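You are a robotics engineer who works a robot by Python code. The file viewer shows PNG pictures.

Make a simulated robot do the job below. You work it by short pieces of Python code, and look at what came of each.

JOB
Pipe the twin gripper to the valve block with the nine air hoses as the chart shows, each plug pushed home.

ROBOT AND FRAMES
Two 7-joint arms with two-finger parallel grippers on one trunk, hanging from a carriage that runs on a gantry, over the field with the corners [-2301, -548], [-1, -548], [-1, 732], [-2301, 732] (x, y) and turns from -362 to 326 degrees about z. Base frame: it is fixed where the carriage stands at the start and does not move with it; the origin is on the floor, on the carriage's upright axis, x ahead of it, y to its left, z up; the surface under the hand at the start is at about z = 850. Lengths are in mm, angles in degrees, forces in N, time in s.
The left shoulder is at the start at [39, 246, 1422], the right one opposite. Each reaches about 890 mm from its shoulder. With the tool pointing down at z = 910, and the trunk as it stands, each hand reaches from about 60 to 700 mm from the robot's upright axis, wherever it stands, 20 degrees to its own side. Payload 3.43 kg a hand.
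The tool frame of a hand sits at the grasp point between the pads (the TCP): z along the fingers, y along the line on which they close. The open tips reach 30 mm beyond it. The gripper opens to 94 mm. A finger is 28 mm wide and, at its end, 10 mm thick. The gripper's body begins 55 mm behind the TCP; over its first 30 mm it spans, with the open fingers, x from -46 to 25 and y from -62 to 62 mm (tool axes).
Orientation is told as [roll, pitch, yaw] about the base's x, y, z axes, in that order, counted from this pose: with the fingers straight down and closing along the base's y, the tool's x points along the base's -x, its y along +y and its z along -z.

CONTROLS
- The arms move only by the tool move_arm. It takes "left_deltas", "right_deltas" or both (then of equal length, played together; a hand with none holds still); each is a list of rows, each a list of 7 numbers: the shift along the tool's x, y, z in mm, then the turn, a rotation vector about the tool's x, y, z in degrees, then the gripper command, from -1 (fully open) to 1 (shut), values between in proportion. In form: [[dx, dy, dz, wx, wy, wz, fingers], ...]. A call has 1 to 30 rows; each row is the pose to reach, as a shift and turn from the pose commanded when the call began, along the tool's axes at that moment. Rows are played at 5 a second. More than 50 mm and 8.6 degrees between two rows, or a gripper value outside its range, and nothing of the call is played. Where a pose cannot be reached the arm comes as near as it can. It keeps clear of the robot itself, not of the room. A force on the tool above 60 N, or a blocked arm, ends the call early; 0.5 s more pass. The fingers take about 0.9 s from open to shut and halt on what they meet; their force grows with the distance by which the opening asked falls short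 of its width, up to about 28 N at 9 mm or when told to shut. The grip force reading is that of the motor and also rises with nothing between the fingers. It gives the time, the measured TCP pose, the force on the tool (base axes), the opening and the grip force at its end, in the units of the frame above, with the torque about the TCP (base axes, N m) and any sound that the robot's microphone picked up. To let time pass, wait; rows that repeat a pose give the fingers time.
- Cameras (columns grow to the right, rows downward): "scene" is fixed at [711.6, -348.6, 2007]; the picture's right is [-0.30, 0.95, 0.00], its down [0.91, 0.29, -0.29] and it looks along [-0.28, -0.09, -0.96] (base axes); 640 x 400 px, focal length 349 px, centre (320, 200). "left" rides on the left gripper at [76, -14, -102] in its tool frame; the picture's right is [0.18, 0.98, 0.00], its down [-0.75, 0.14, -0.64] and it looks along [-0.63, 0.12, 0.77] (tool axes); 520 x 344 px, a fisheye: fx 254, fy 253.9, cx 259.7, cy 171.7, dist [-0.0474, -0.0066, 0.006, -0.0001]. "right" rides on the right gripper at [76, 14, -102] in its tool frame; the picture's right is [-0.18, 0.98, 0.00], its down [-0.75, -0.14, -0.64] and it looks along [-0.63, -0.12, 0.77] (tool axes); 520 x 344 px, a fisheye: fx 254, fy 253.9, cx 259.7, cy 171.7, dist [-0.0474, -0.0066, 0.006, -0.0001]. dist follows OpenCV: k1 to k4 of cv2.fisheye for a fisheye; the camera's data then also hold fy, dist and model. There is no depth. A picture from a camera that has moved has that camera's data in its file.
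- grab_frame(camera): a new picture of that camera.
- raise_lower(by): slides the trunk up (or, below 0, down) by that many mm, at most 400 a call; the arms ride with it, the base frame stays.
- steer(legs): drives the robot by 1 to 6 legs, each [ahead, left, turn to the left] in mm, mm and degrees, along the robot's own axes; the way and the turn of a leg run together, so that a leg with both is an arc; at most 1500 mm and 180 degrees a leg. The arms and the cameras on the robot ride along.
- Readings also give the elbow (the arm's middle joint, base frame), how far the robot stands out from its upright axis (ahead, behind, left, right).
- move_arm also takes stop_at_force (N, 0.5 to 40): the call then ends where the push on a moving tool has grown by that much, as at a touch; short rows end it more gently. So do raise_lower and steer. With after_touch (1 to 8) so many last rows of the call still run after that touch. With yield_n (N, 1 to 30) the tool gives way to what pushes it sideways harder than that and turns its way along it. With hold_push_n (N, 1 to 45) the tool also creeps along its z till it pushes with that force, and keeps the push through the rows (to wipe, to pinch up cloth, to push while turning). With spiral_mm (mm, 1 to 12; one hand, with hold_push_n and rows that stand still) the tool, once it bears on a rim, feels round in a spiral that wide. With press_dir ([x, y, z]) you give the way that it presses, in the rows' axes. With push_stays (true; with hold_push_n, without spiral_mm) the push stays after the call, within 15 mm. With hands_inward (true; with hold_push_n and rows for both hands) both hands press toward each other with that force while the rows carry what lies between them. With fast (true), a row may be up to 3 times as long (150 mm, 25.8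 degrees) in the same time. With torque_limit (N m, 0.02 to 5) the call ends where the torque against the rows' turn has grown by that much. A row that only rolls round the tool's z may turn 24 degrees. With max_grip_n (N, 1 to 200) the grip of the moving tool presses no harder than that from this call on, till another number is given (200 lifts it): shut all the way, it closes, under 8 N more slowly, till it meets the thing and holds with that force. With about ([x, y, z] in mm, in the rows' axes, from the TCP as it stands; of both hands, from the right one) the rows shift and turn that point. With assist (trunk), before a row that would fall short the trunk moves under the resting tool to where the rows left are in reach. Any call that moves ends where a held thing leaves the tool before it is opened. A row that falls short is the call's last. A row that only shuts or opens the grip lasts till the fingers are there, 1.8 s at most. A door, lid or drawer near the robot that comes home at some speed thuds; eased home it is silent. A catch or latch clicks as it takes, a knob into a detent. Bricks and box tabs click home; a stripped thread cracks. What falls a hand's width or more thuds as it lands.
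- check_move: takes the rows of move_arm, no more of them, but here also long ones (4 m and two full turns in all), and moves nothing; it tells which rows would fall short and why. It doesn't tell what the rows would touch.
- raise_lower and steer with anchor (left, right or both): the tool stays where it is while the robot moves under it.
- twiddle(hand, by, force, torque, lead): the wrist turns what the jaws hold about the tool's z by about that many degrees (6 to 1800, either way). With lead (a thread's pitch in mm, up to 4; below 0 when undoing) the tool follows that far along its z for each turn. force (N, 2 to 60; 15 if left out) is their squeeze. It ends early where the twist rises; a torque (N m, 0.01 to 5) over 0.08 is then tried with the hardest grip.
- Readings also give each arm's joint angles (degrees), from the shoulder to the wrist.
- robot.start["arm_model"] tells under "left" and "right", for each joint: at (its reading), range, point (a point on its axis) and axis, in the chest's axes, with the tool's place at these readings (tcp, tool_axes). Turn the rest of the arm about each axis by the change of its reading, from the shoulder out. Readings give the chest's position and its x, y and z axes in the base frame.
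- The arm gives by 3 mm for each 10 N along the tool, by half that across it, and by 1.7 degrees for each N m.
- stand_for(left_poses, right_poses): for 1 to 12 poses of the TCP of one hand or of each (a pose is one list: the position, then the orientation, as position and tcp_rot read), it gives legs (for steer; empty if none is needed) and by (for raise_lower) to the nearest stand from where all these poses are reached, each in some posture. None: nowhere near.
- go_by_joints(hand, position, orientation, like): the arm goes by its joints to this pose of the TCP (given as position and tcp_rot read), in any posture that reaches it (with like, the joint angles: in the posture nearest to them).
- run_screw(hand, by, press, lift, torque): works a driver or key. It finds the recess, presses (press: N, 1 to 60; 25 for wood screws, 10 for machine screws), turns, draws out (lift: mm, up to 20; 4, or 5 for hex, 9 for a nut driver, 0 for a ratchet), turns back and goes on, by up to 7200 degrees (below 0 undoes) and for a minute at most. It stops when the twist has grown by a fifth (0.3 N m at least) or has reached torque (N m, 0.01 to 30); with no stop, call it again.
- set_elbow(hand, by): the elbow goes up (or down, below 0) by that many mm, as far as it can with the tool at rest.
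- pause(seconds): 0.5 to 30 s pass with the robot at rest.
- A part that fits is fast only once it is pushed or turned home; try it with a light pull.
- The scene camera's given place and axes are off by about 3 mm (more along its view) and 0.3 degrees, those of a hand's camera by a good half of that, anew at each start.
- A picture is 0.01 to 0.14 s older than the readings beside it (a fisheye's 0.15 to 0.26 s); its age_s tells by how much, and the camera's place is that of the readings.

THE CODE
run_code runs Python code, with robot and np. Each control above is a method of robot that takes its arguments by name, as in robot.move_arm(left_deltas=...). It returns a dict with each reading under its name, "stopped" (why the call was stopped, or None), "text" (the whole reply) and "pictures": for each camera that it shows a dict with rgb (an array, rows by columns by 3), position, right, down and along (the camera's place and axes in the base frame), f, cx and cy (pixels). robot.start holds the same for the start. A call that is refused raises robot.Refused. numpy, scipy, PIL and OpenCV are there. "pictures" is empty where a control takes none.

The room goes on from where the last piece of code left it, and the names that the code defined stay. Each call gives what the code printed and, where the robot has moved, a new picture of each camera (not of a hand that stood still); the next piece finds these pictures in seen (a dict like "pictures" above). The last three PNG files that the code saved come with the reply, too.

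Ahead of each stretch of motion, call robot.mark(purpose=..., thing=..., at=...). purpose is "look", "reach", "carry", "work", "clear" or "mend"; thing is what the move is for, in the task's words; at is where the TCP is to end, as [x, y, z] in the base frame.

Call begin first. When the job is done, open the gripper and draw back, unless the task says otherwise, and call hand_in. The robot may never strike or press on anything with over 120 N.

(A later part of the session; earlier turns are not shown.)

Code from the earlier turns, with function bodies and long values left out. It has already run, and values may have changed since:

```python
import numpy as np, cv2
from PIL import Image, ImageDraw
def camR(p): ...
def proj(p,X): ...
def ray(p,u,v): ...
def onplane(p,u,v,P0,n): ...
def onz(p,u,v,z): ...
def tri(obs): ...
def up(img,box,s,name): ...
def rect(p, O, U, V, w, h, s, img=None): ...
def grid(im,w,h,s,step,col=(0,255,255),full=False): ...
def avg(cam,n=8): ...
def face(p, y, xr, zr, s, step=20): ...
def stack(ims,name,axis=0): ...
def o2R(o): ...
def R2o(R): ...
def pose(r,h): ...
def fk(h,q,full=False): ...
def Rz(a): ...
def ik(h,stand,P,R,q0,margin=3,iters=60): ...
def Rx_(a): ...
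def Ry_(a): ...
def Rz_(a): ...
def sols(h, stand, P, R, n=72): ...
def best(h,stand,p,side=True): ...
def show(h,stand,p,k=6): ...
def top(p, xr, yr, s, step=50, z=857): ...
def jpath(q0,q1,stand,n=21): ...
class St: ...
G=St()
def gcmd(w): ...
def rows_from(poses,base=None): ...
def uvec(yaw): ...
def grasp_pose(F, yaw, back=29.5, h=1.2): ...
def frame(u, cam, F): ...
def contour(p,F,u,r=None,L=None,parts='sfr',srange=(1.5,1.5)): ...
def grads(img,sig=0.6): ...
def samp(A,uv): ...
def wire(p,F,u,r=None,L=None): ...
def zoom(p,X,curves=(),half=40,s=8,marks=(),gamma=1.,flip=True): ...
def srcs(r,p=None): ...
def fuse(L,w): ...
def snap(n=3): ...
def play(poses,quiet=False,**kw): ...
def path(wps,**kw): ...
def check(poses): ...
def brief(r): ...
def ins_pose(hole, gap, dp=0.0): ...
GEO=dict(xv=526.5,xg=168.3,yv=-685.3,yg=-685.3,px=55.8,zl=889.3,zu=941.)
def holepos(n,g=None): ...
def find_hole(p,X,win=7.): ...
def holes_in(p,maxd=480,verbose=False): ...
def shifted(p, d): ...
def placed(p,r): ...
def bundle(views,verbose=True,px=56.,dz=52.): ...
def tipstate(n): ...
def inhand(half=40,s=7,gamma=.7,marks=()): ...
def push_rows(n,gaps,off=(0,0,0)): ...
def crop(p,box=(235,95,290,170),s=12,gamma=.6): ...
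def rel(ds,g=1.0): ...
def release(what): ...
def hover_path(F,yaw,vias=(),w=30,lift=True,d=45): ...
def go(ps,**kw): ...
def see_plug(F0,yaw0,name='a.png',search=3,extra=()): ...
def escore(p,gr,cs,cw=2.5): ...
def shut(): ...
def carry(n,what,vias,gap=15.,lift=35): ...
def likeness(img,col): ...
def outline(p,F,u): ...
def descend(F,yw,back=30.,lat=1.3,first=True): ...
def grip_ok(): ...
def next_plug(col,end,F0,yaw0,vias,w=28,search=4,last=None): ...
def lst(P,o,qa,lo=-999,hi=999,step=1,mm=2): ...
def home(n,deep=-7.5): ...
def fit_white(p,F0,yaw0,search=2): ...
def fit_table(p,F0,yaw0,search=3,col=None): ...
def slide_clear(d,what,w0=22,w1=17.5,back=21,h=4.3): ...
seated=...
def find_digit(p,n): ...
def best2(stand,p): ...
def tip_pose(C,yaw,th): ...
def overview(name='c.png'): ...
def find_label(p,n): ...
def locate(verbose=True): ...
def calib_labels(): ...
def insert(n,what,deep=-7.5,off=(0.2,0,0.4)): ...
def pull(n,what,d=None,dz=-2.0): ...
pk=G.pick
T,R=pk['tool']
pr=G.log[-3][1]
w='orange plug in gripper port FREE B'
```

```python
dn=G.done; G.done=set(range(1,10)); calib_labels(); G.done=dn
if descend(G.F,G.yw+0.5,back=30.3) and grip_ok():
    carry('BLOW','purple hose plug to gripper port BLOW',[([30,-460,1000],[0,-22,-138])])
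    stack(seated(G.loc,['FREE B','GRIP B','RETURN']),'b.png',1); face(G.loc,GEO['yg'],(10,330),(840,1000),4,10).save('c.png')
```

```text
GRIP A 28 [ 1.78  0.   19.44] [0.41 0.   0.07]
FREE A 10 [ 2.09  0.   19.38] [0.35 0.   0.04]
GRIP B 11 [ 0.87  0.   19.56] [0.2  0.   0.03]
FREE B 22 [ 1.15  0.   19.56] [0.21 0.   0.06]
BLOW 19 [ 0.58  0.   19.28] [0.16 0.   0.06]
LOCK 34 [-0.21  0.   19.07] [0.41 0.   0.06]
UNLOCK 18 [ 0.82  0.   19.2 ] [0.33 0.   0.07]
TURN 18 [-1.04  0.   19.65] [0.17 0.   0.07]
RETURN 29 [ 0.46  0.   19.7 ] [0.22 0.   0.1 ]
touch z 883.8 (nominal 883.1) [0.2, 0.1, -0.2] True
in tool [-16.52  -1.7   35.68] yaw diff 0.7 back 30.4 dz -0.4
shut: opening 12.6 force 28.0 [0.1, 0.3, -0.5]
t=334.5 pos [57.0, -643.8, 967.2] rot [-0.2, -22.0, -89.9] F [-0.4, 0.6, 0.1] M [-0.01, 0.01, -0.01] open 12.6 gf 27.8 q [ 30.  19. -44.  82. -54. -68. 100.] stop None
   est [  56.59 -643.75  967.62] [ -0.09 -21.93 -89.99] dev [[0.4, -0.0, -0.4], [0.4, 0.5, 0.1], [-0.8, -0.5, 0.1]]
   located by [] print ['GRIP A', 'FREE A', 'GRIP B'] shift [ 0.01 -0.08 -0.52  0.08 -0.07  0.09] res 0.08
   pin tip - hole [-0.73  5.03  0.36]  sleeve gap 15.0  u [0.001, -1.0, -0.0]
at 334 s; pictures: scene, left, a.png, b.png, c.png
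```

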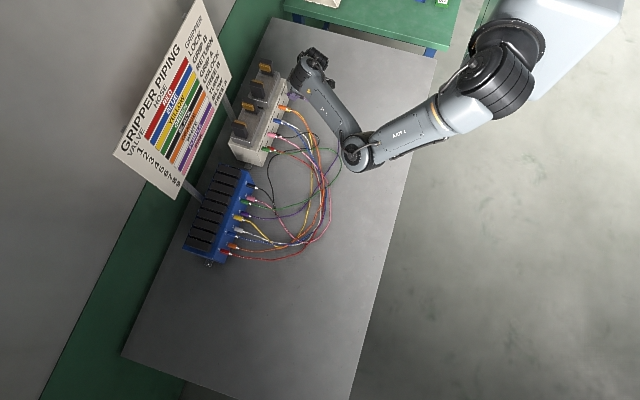

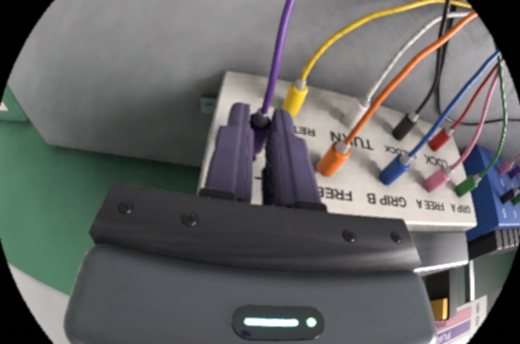

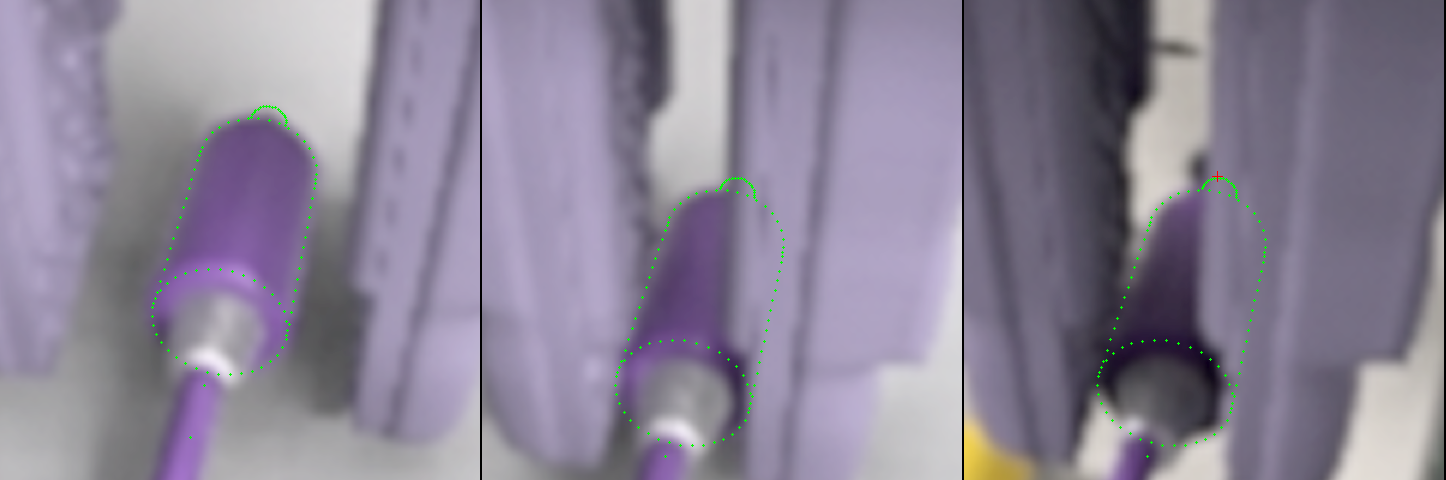

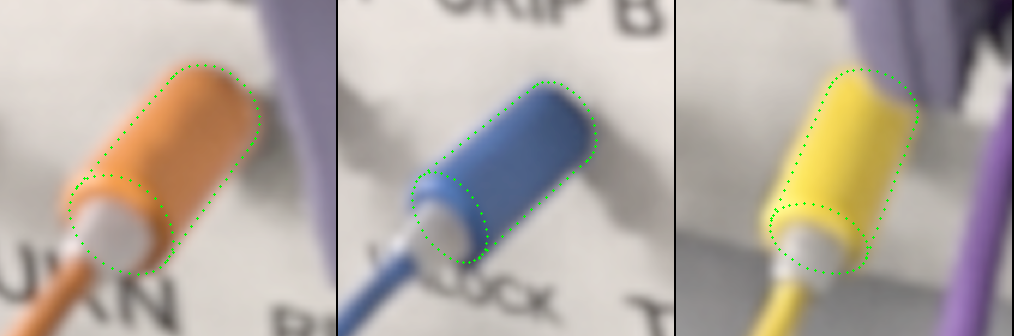

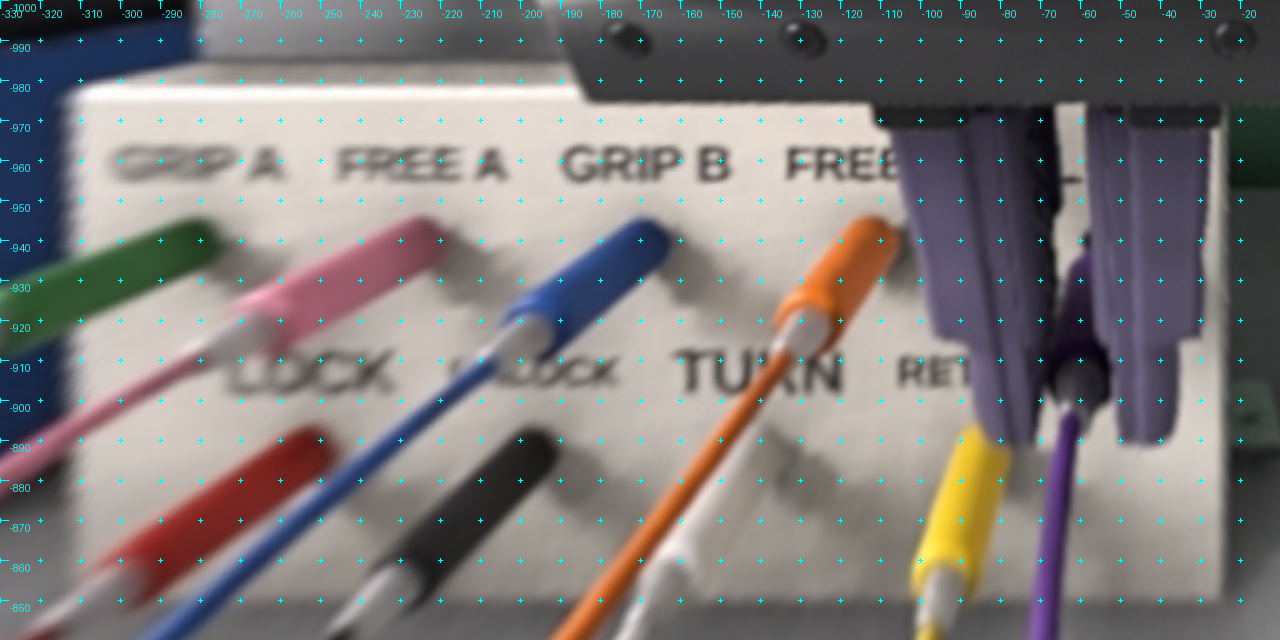

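```python
w='purple plug in gripper port BLOW'
if insert('BLOW',w,off=(0.3,0,0.5)): pull('BLOW',w)
print(sorted(map(str,G.done)))
```

```text
pin tip - hole [ 0.51 -1.85  1.33]  sleeve gap 8.1  u [0.0, -1.0, -0.003]
   entry F [-0.2, 7.8, 3.1] None
   pin tip - hole [ 0.31 -7.64  1.1 ]  sleeve gap 2.4  u [-0.002, -1.0, -0.016]
   home F [-0.4, 16.9, 3.9] snap True None ['heard: snap']
   pin tip - hole [ 0.19 -7.55  1.14]  sleeve gap 2.4  u [0.002, -1.0, 0.002]
   pull F [-1.2, -4.3, -3.1] moved 0.6 HOLDS []
['1', '2', '3', '4', '5', '6', '7', '8', '9', 'BLOW', 'FREE A', 'FREE B', 'GRIP A', 'GRIP B', 'LOCK', 'RETURN', 'TURN', 'UNLOCK']
at 338 s; pictures: scene, left, d.png
```

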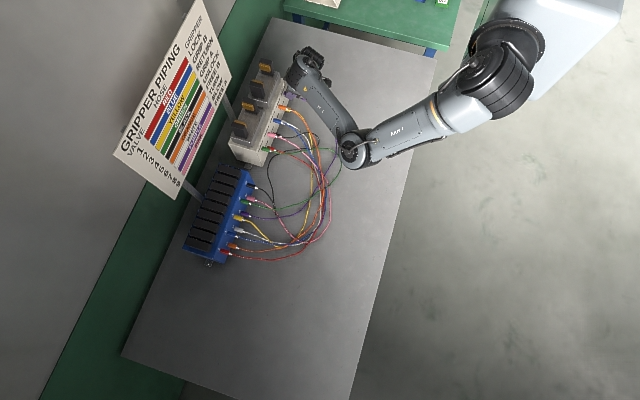

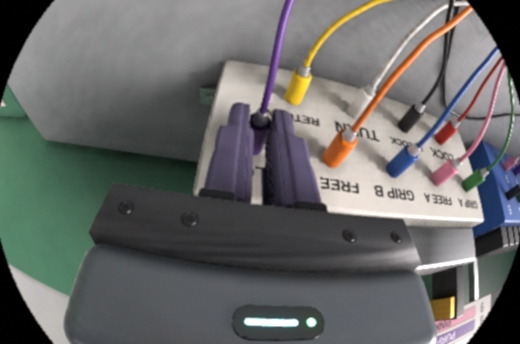

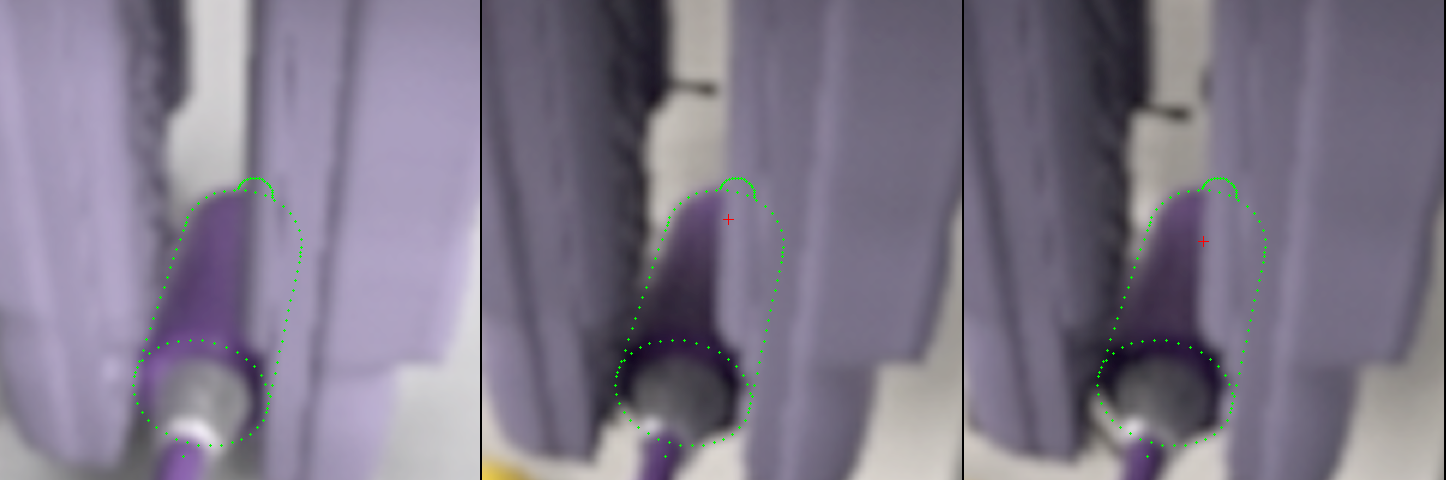

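```python
import inspect
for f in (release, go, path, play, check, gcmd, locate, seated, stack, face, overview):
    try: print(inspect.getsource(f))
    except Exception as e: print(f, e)
print(G.est, G.done)
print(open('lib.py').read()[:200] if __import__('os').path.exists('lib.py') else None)
```

```text
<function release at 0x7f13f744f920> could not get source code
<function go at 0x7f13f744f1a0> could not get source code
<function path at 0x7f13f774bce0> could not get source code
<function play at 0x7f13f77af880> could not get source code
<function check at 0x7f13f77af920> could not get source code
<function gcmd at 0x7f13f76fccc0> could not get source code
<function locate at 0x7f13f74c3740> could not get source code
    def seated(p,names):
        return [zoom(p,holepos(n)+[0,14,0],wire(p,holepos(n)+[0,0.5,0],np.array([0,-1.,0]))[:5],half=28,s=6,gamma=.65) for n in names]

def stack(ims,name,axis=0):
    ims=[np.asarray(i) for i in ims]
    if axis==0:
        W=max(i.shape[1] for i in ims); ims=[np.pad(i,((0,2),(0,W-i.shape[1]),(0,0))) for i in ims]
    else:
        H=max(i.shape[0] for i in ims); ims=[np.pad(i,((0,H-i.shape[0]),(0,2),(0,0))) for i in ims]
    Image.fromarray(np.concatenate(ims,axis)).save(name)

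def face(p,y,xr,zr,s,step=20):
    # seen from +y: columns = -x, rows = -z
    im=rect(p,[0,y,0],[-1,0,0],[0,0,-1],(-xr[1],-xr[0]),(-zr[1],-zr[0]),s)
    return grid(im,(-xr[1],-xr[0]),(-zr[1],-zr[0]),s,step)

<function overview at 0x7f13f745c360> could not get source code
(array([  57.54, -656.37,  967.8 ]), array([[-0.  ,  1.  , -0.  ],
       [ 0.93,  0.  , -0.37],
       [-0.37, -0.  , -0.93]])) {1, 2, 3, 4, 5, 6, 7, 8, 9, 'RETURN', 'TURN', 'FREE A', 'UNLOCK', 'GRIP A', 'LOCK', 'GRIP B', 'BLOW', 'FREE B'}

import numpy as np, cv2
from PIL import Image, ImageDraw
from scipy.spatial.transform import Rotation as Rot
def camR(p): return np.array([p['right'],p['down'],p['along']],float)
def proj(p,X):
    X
at 338 s; pictures: none, as the robot has not moved
```

```python
import re
src=open('lib.py').read()
def last(name):
    ms=[m for m in re.finditer(r'^def %s\(.*?(?=^\S)'%name, src+'\nX', re.S|re.M)]
    return ms[-1].group(0) if ms else None
for n in ('release','go','path','play','check','gcmd'): print(last(n))
Image.fromarray(avg('left',2)['rgb'].astype('uint8')).resize((1040,688)).save('a.png')
overview()
```

```text
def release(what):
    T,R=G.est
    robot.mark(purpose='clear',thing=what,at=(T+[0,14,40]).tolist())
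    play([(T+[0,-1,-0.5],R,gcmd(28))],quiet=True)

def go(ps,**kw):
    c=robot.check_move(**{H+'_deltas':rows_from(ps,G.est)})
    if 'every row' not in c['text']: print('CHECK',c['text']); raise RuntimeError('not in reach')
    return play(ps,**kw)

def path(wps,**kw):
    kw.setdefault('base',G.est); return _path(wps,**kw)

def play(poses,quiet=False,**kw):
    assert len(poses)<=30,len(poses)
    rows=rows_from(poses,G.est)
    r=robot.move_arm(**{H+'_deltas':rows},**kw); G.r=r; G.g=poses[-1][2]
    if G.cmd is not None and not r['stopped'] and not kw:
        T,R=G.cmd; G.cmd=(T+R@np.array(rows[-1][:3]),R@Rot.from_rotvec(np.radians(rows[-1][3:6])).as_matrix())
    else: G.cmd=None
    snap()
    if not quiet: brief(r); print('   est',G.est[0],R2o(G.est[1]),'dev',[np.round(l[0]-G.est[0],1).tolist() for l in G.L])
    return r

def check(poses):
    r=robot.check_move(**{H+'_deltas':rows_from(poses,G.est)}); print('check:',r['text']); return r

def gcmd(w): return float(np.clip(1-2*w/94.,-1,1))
at 338 s; pictures: a.png, c.png
```

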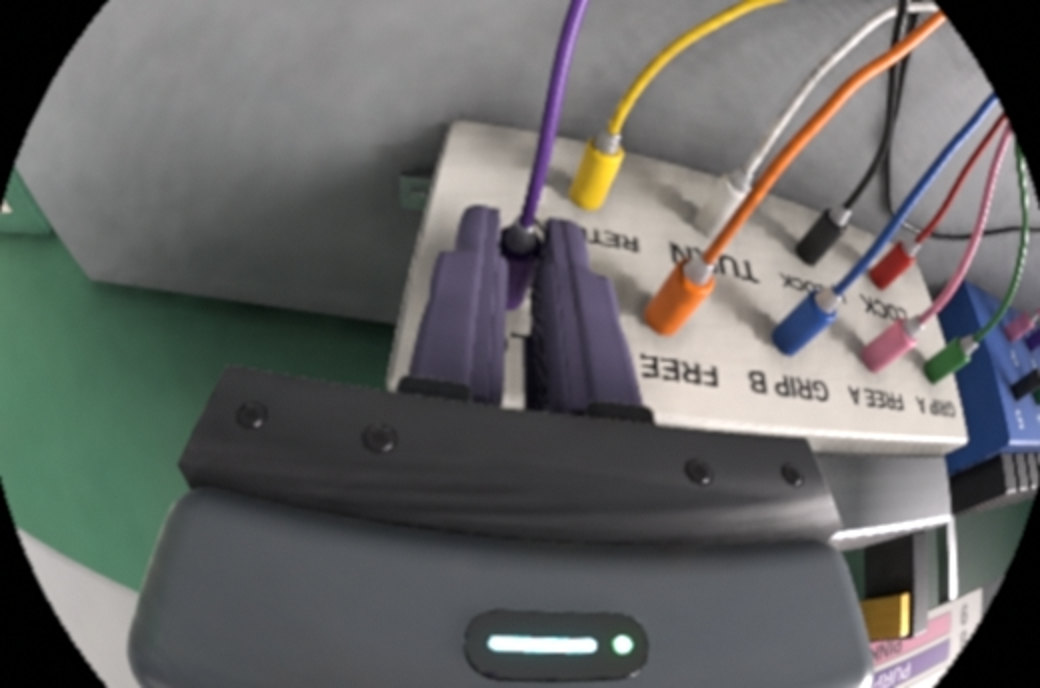

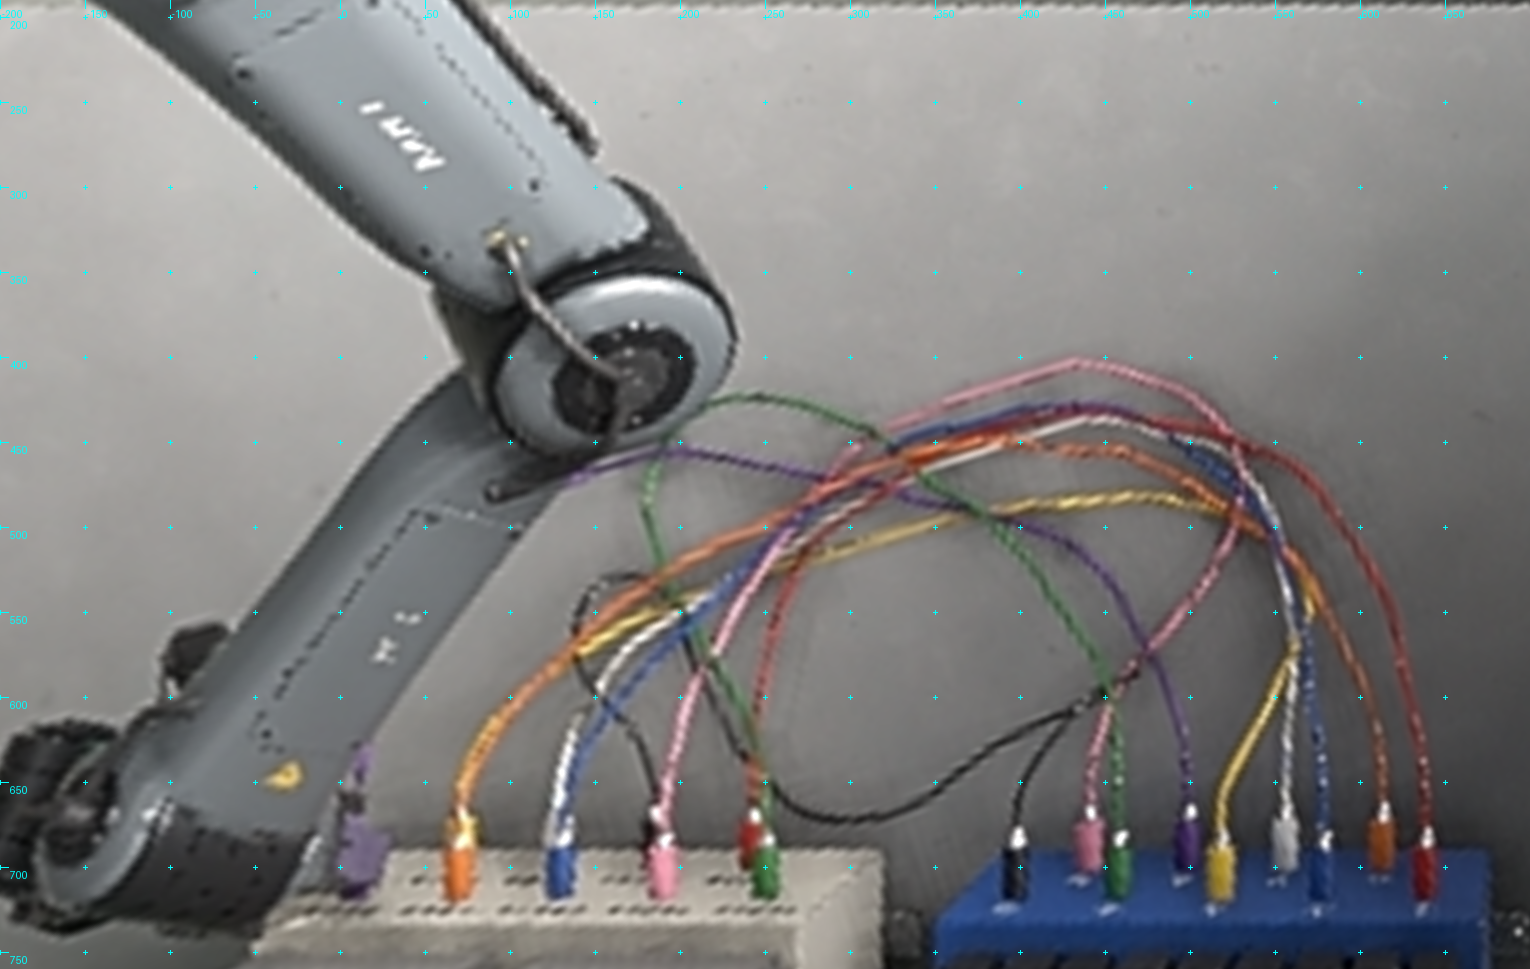

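```python
release(w); print(G.r['left_opening'],G.r['left_contact_force'],G.r['stopped'])
T,R=G.est; o=R2o(R)
end=np.array([170.,-520,1110])
robot.mark(purpose='clear',thing='hand away from the plugged hoses',at=end.tolist())
ps=path([(T+[0,14,40],o),(T+[15,45,85],o),(end,[0,-22,-90])],g=gcmd(28))
ps=[(p[0],p[1],(gcmd(28) if p[0][2]<T[2]+40 else -1.)) for p in ps]
print(len(ps),[np.round(p[0]).tolist() for p in ps])
r=go(ps); print(r['text'])
q=locate()
Image.fromarray(avg('left',3)['rgb'].astype('uint8')).resize((1300,860),Image.LANCZOS).save('a.png')
stack([face(G.loc,GEO['yg'],(10,330),(840,1000),4,10),face(G.loc,GEO['yg'],(370,690),(840,1000),4,10)],'b.png',0)
overview()
```

```text
27.6 [0.1, 0.8, 0.3] None
9 [[57.0, -653.0, 977.0], [57.0, -644.0, 1001.0], [62.0, -627.0, 1032.0], [75.0, -606.0, 1057.0], [94.0, -584.0, 1075.0], [118.0, -562.0, 1089.0], [144.0, -541.0, 1100.0], [163.0, -525.0, 1108.0], [170.0, -520.0, 1110.0]]
t=342.4 pos [170.6, -518.8, 1108.8] rot [0.2, -21.9, -90.4] F [0.0, -1.0, -0.1] M [-0.02, -0.01, -0.02] open 93.6 gf 0.0 q [ -10.    0.   -3.  132.  -18. -101.   25.] stop None
   est [ 170.47 -519.67 1108.71] [  0.23 -21.92 -90.45] dev [[0.1, 0.9, 0.1], [0.4, -0.8, -0.5], [-0.6, 0.4, 0.5]]
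clock: 342.4
left_position: [170.6, -518.8, 1108.8]
left_tcp_rot: [0.2, -21.9, -90.4]
left_contact_force: [0.0, -1.0, -0.1]
left_wrist_torque: [-0.02, -0.01, -0.02]
left_opening: 93.6
left_gripper_force: 0.0
left_joint angles: [-9.6, 0.0, -2.9, 132.1, -18.5, -101.3, 25.1]
left_elbow: [240.4, -140.2, 1120.1]
right_position: [-519.6, -414.6, 1325.7]
right_tcp_rot: [0.0, 0.0, -95.4]
right_contact_force: [-0.1, -0.3, 0.7]
right_wrist_torque: [-0.02, -0.01, 0.0]
right_opening: 93.8
right_gripper_force: 0.1
right_joint angles: [-3.1, 114.6, 8.3, 114.5, -83.5, 24.3, 118.4]
right_elbow: [-560.6, -127.3, 1603.8]
left joints allow a turn about the tool's z of: [20.0, -160.0]
trunk travel left (down, up): [-613.0, 168.0]
robot x, y, heading: [-3.2, -96.3, -95.5]
stands out: [430.0, 94.0, 304.0, 633.0]
chest position: [-3.0, -100.9, 1457.8]
chest axes: [[-0.093, -0.9957, 0.0], [0.9957, -0.093, 0.0], [0.0, 0.0, 1.0]]
   located by [] print [2, 3, 4, 5, 'FREE A', 'GRIP B', 'FREE B'] shift [ 0.85 -0.71  0.54 -0.03 -0.01  0.17] res 0.18
at 342 s; pictures: scene, left, a.png, b.png, c.png
```

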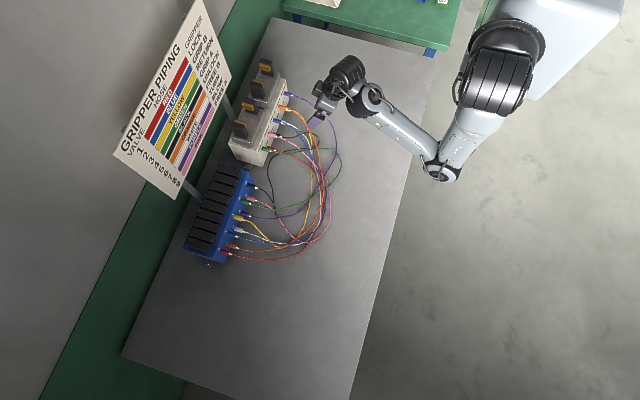

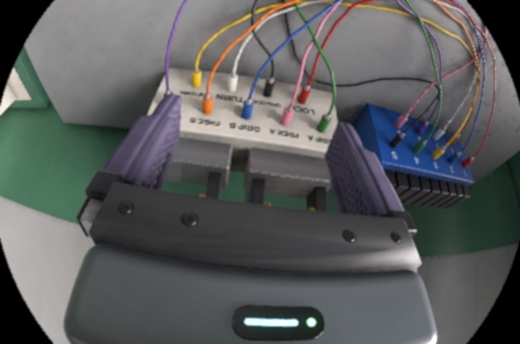

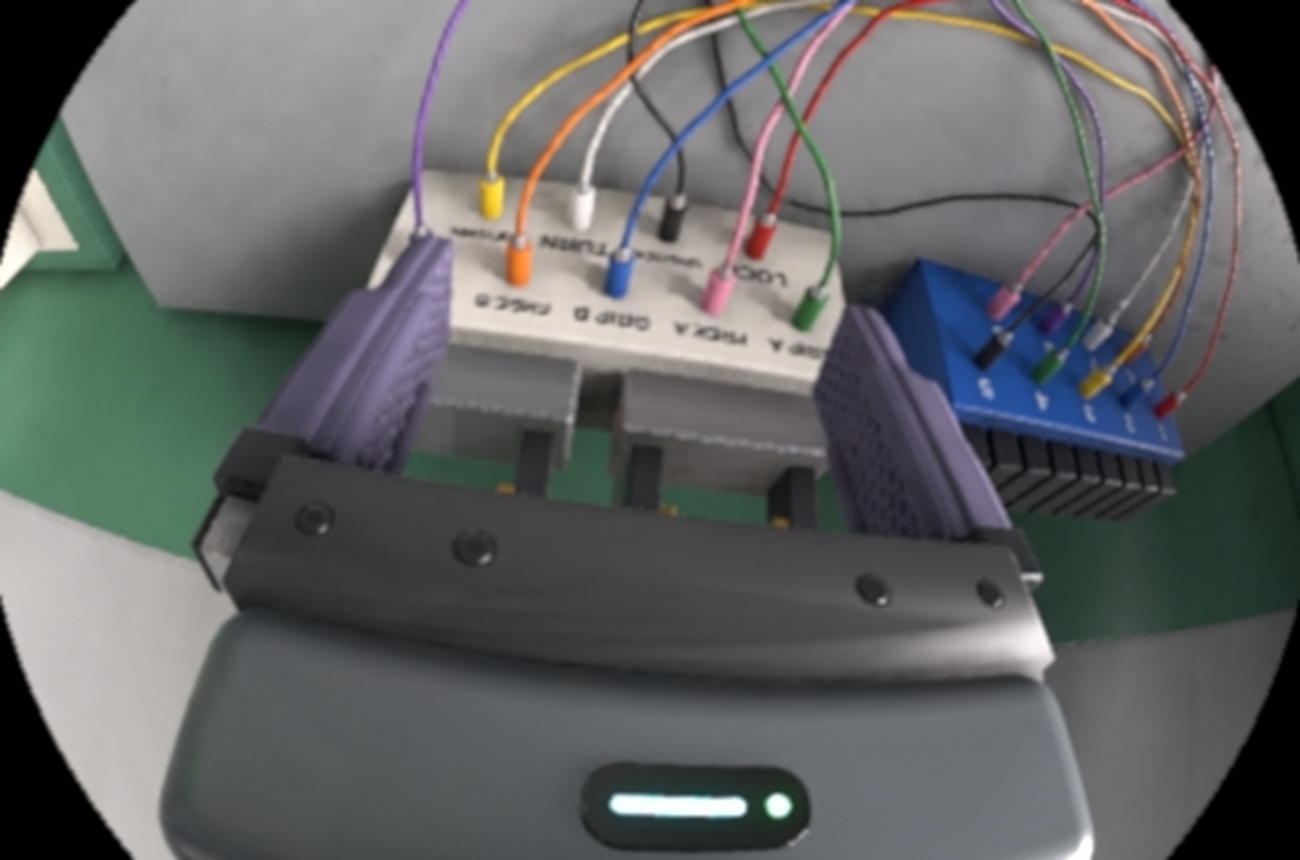

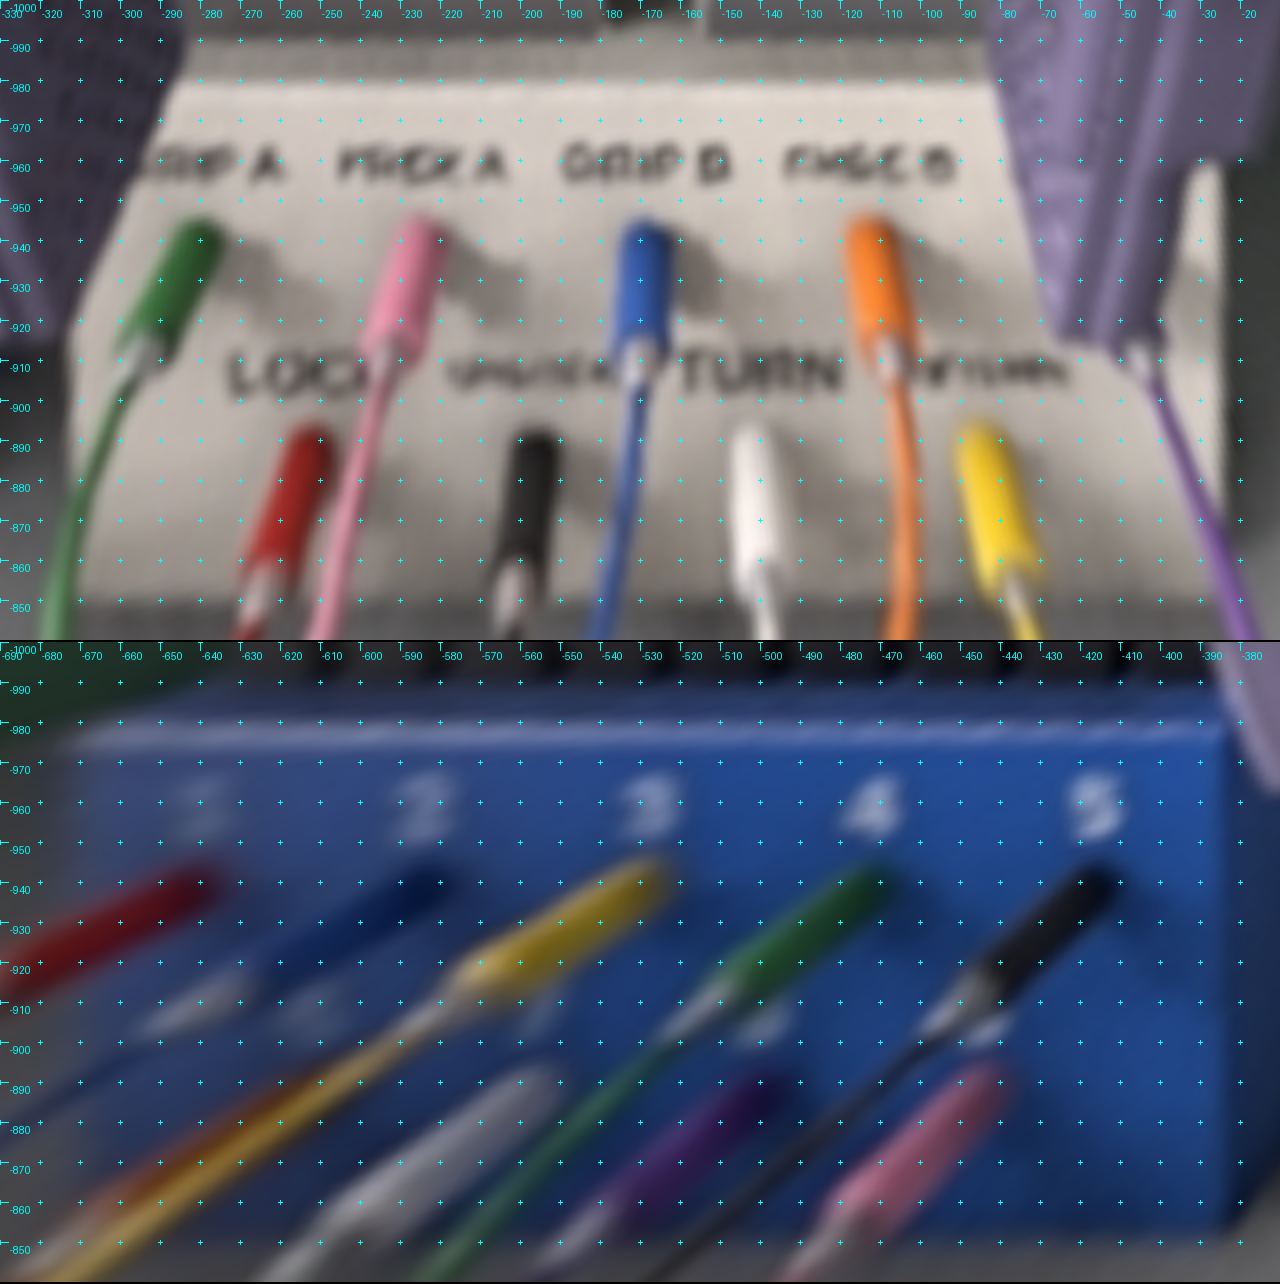

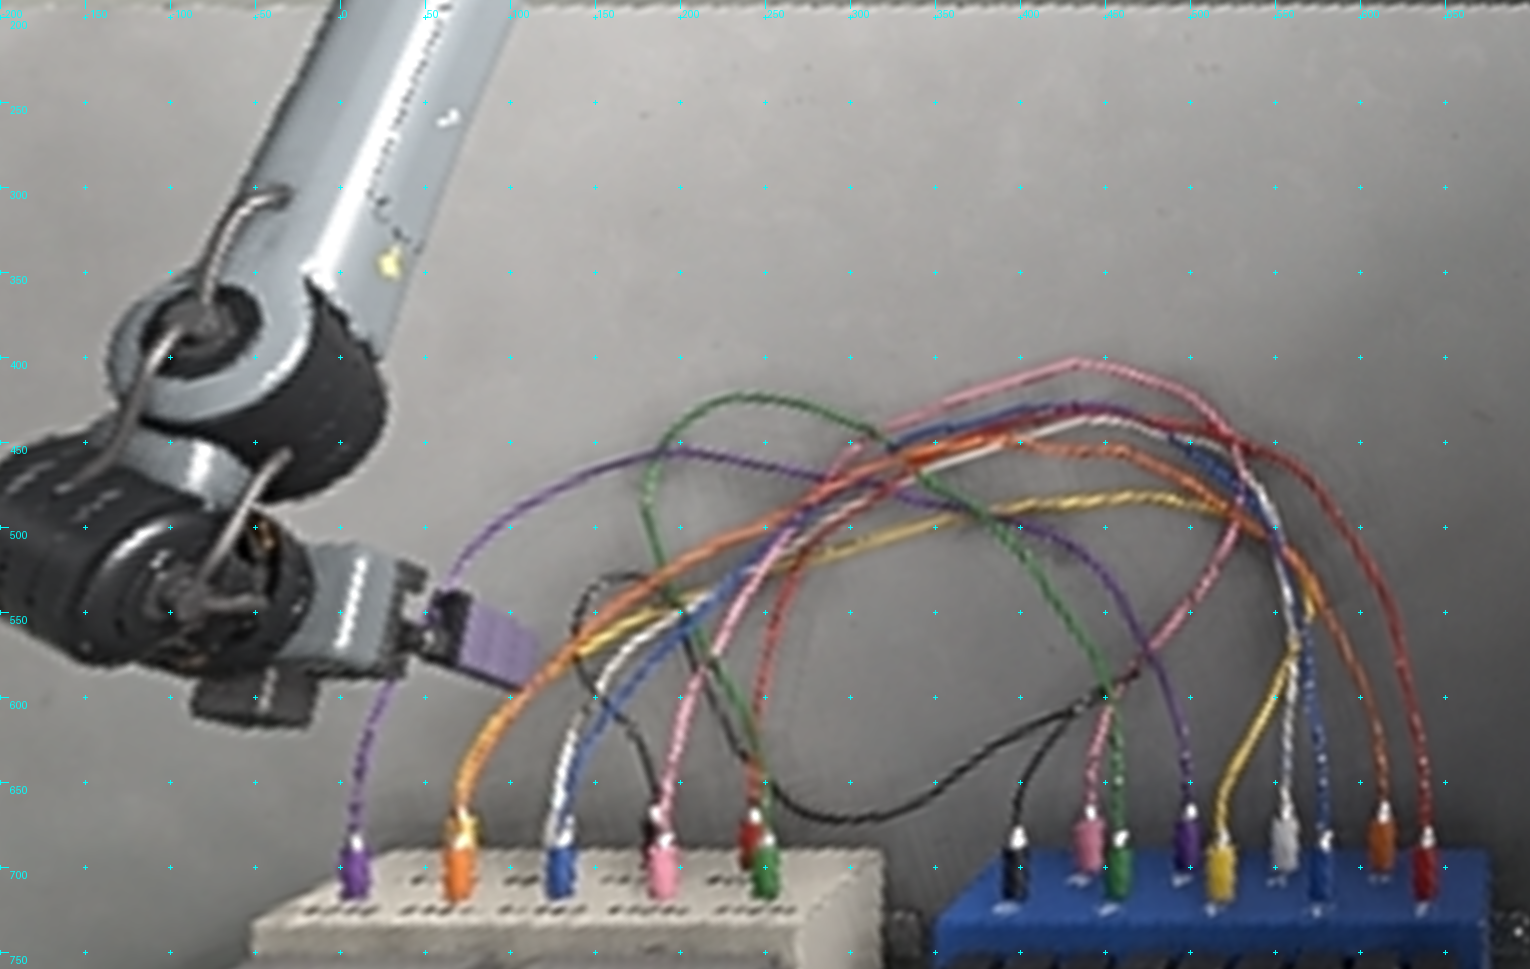

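```python
S=avg('scene',8)
a=top(S,(20,680),(-710,-620),2.3,20,z=940)
b=top(S,(20,680),(-710,-620),2.3,20,z=888)
stack([a,b],'b.png',0)
im=S['rgb'].astype('uint8')
src4=np.float32([[113,153],[201,-12],[233,72],[174,199]]); dst=np.float32([[0,0],[900,0],[900,700],[0,700]])
Image.fromarray(cv2.warpPerspective(im,cv2.getPerspectiveTransform(src4,dst),(900,700),flags=cv2.INTER_CUBIC)).save('a.png')
```

```text
at 342 s; pictures: b.png, a.png
```

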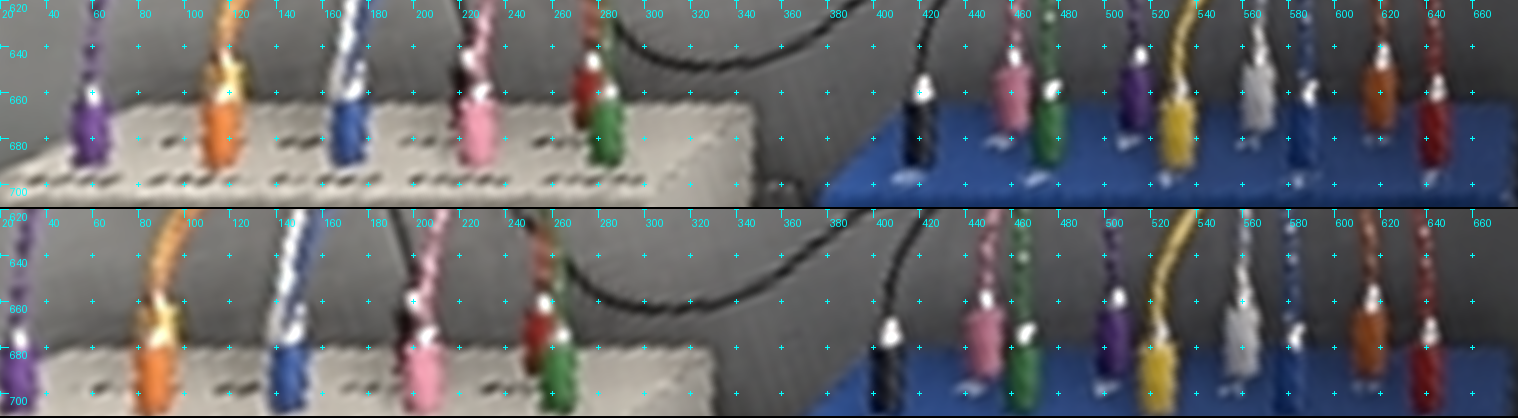

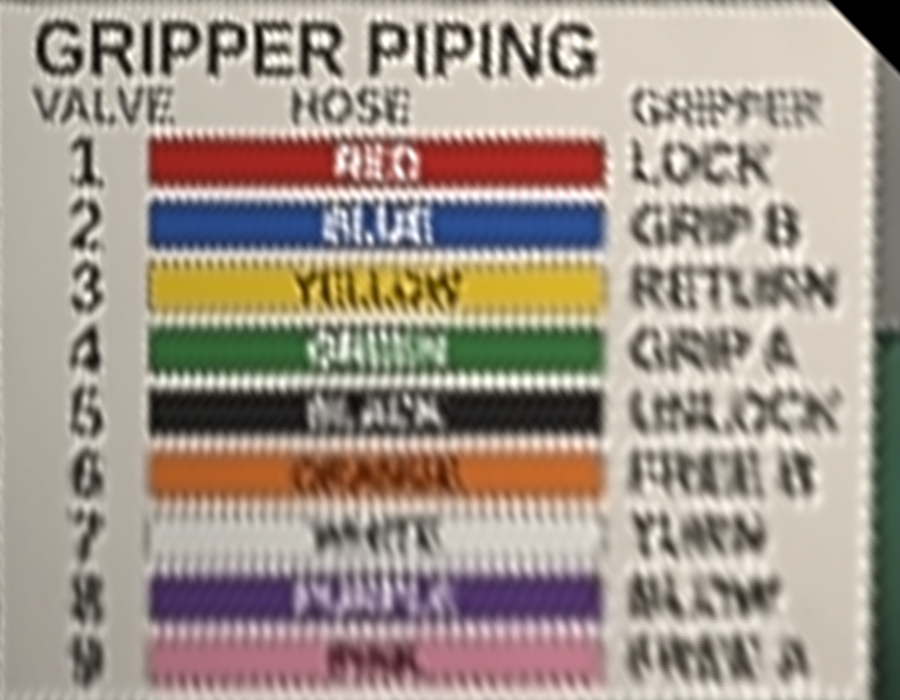

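Request:
hand_in()

```text
Handed in.
```

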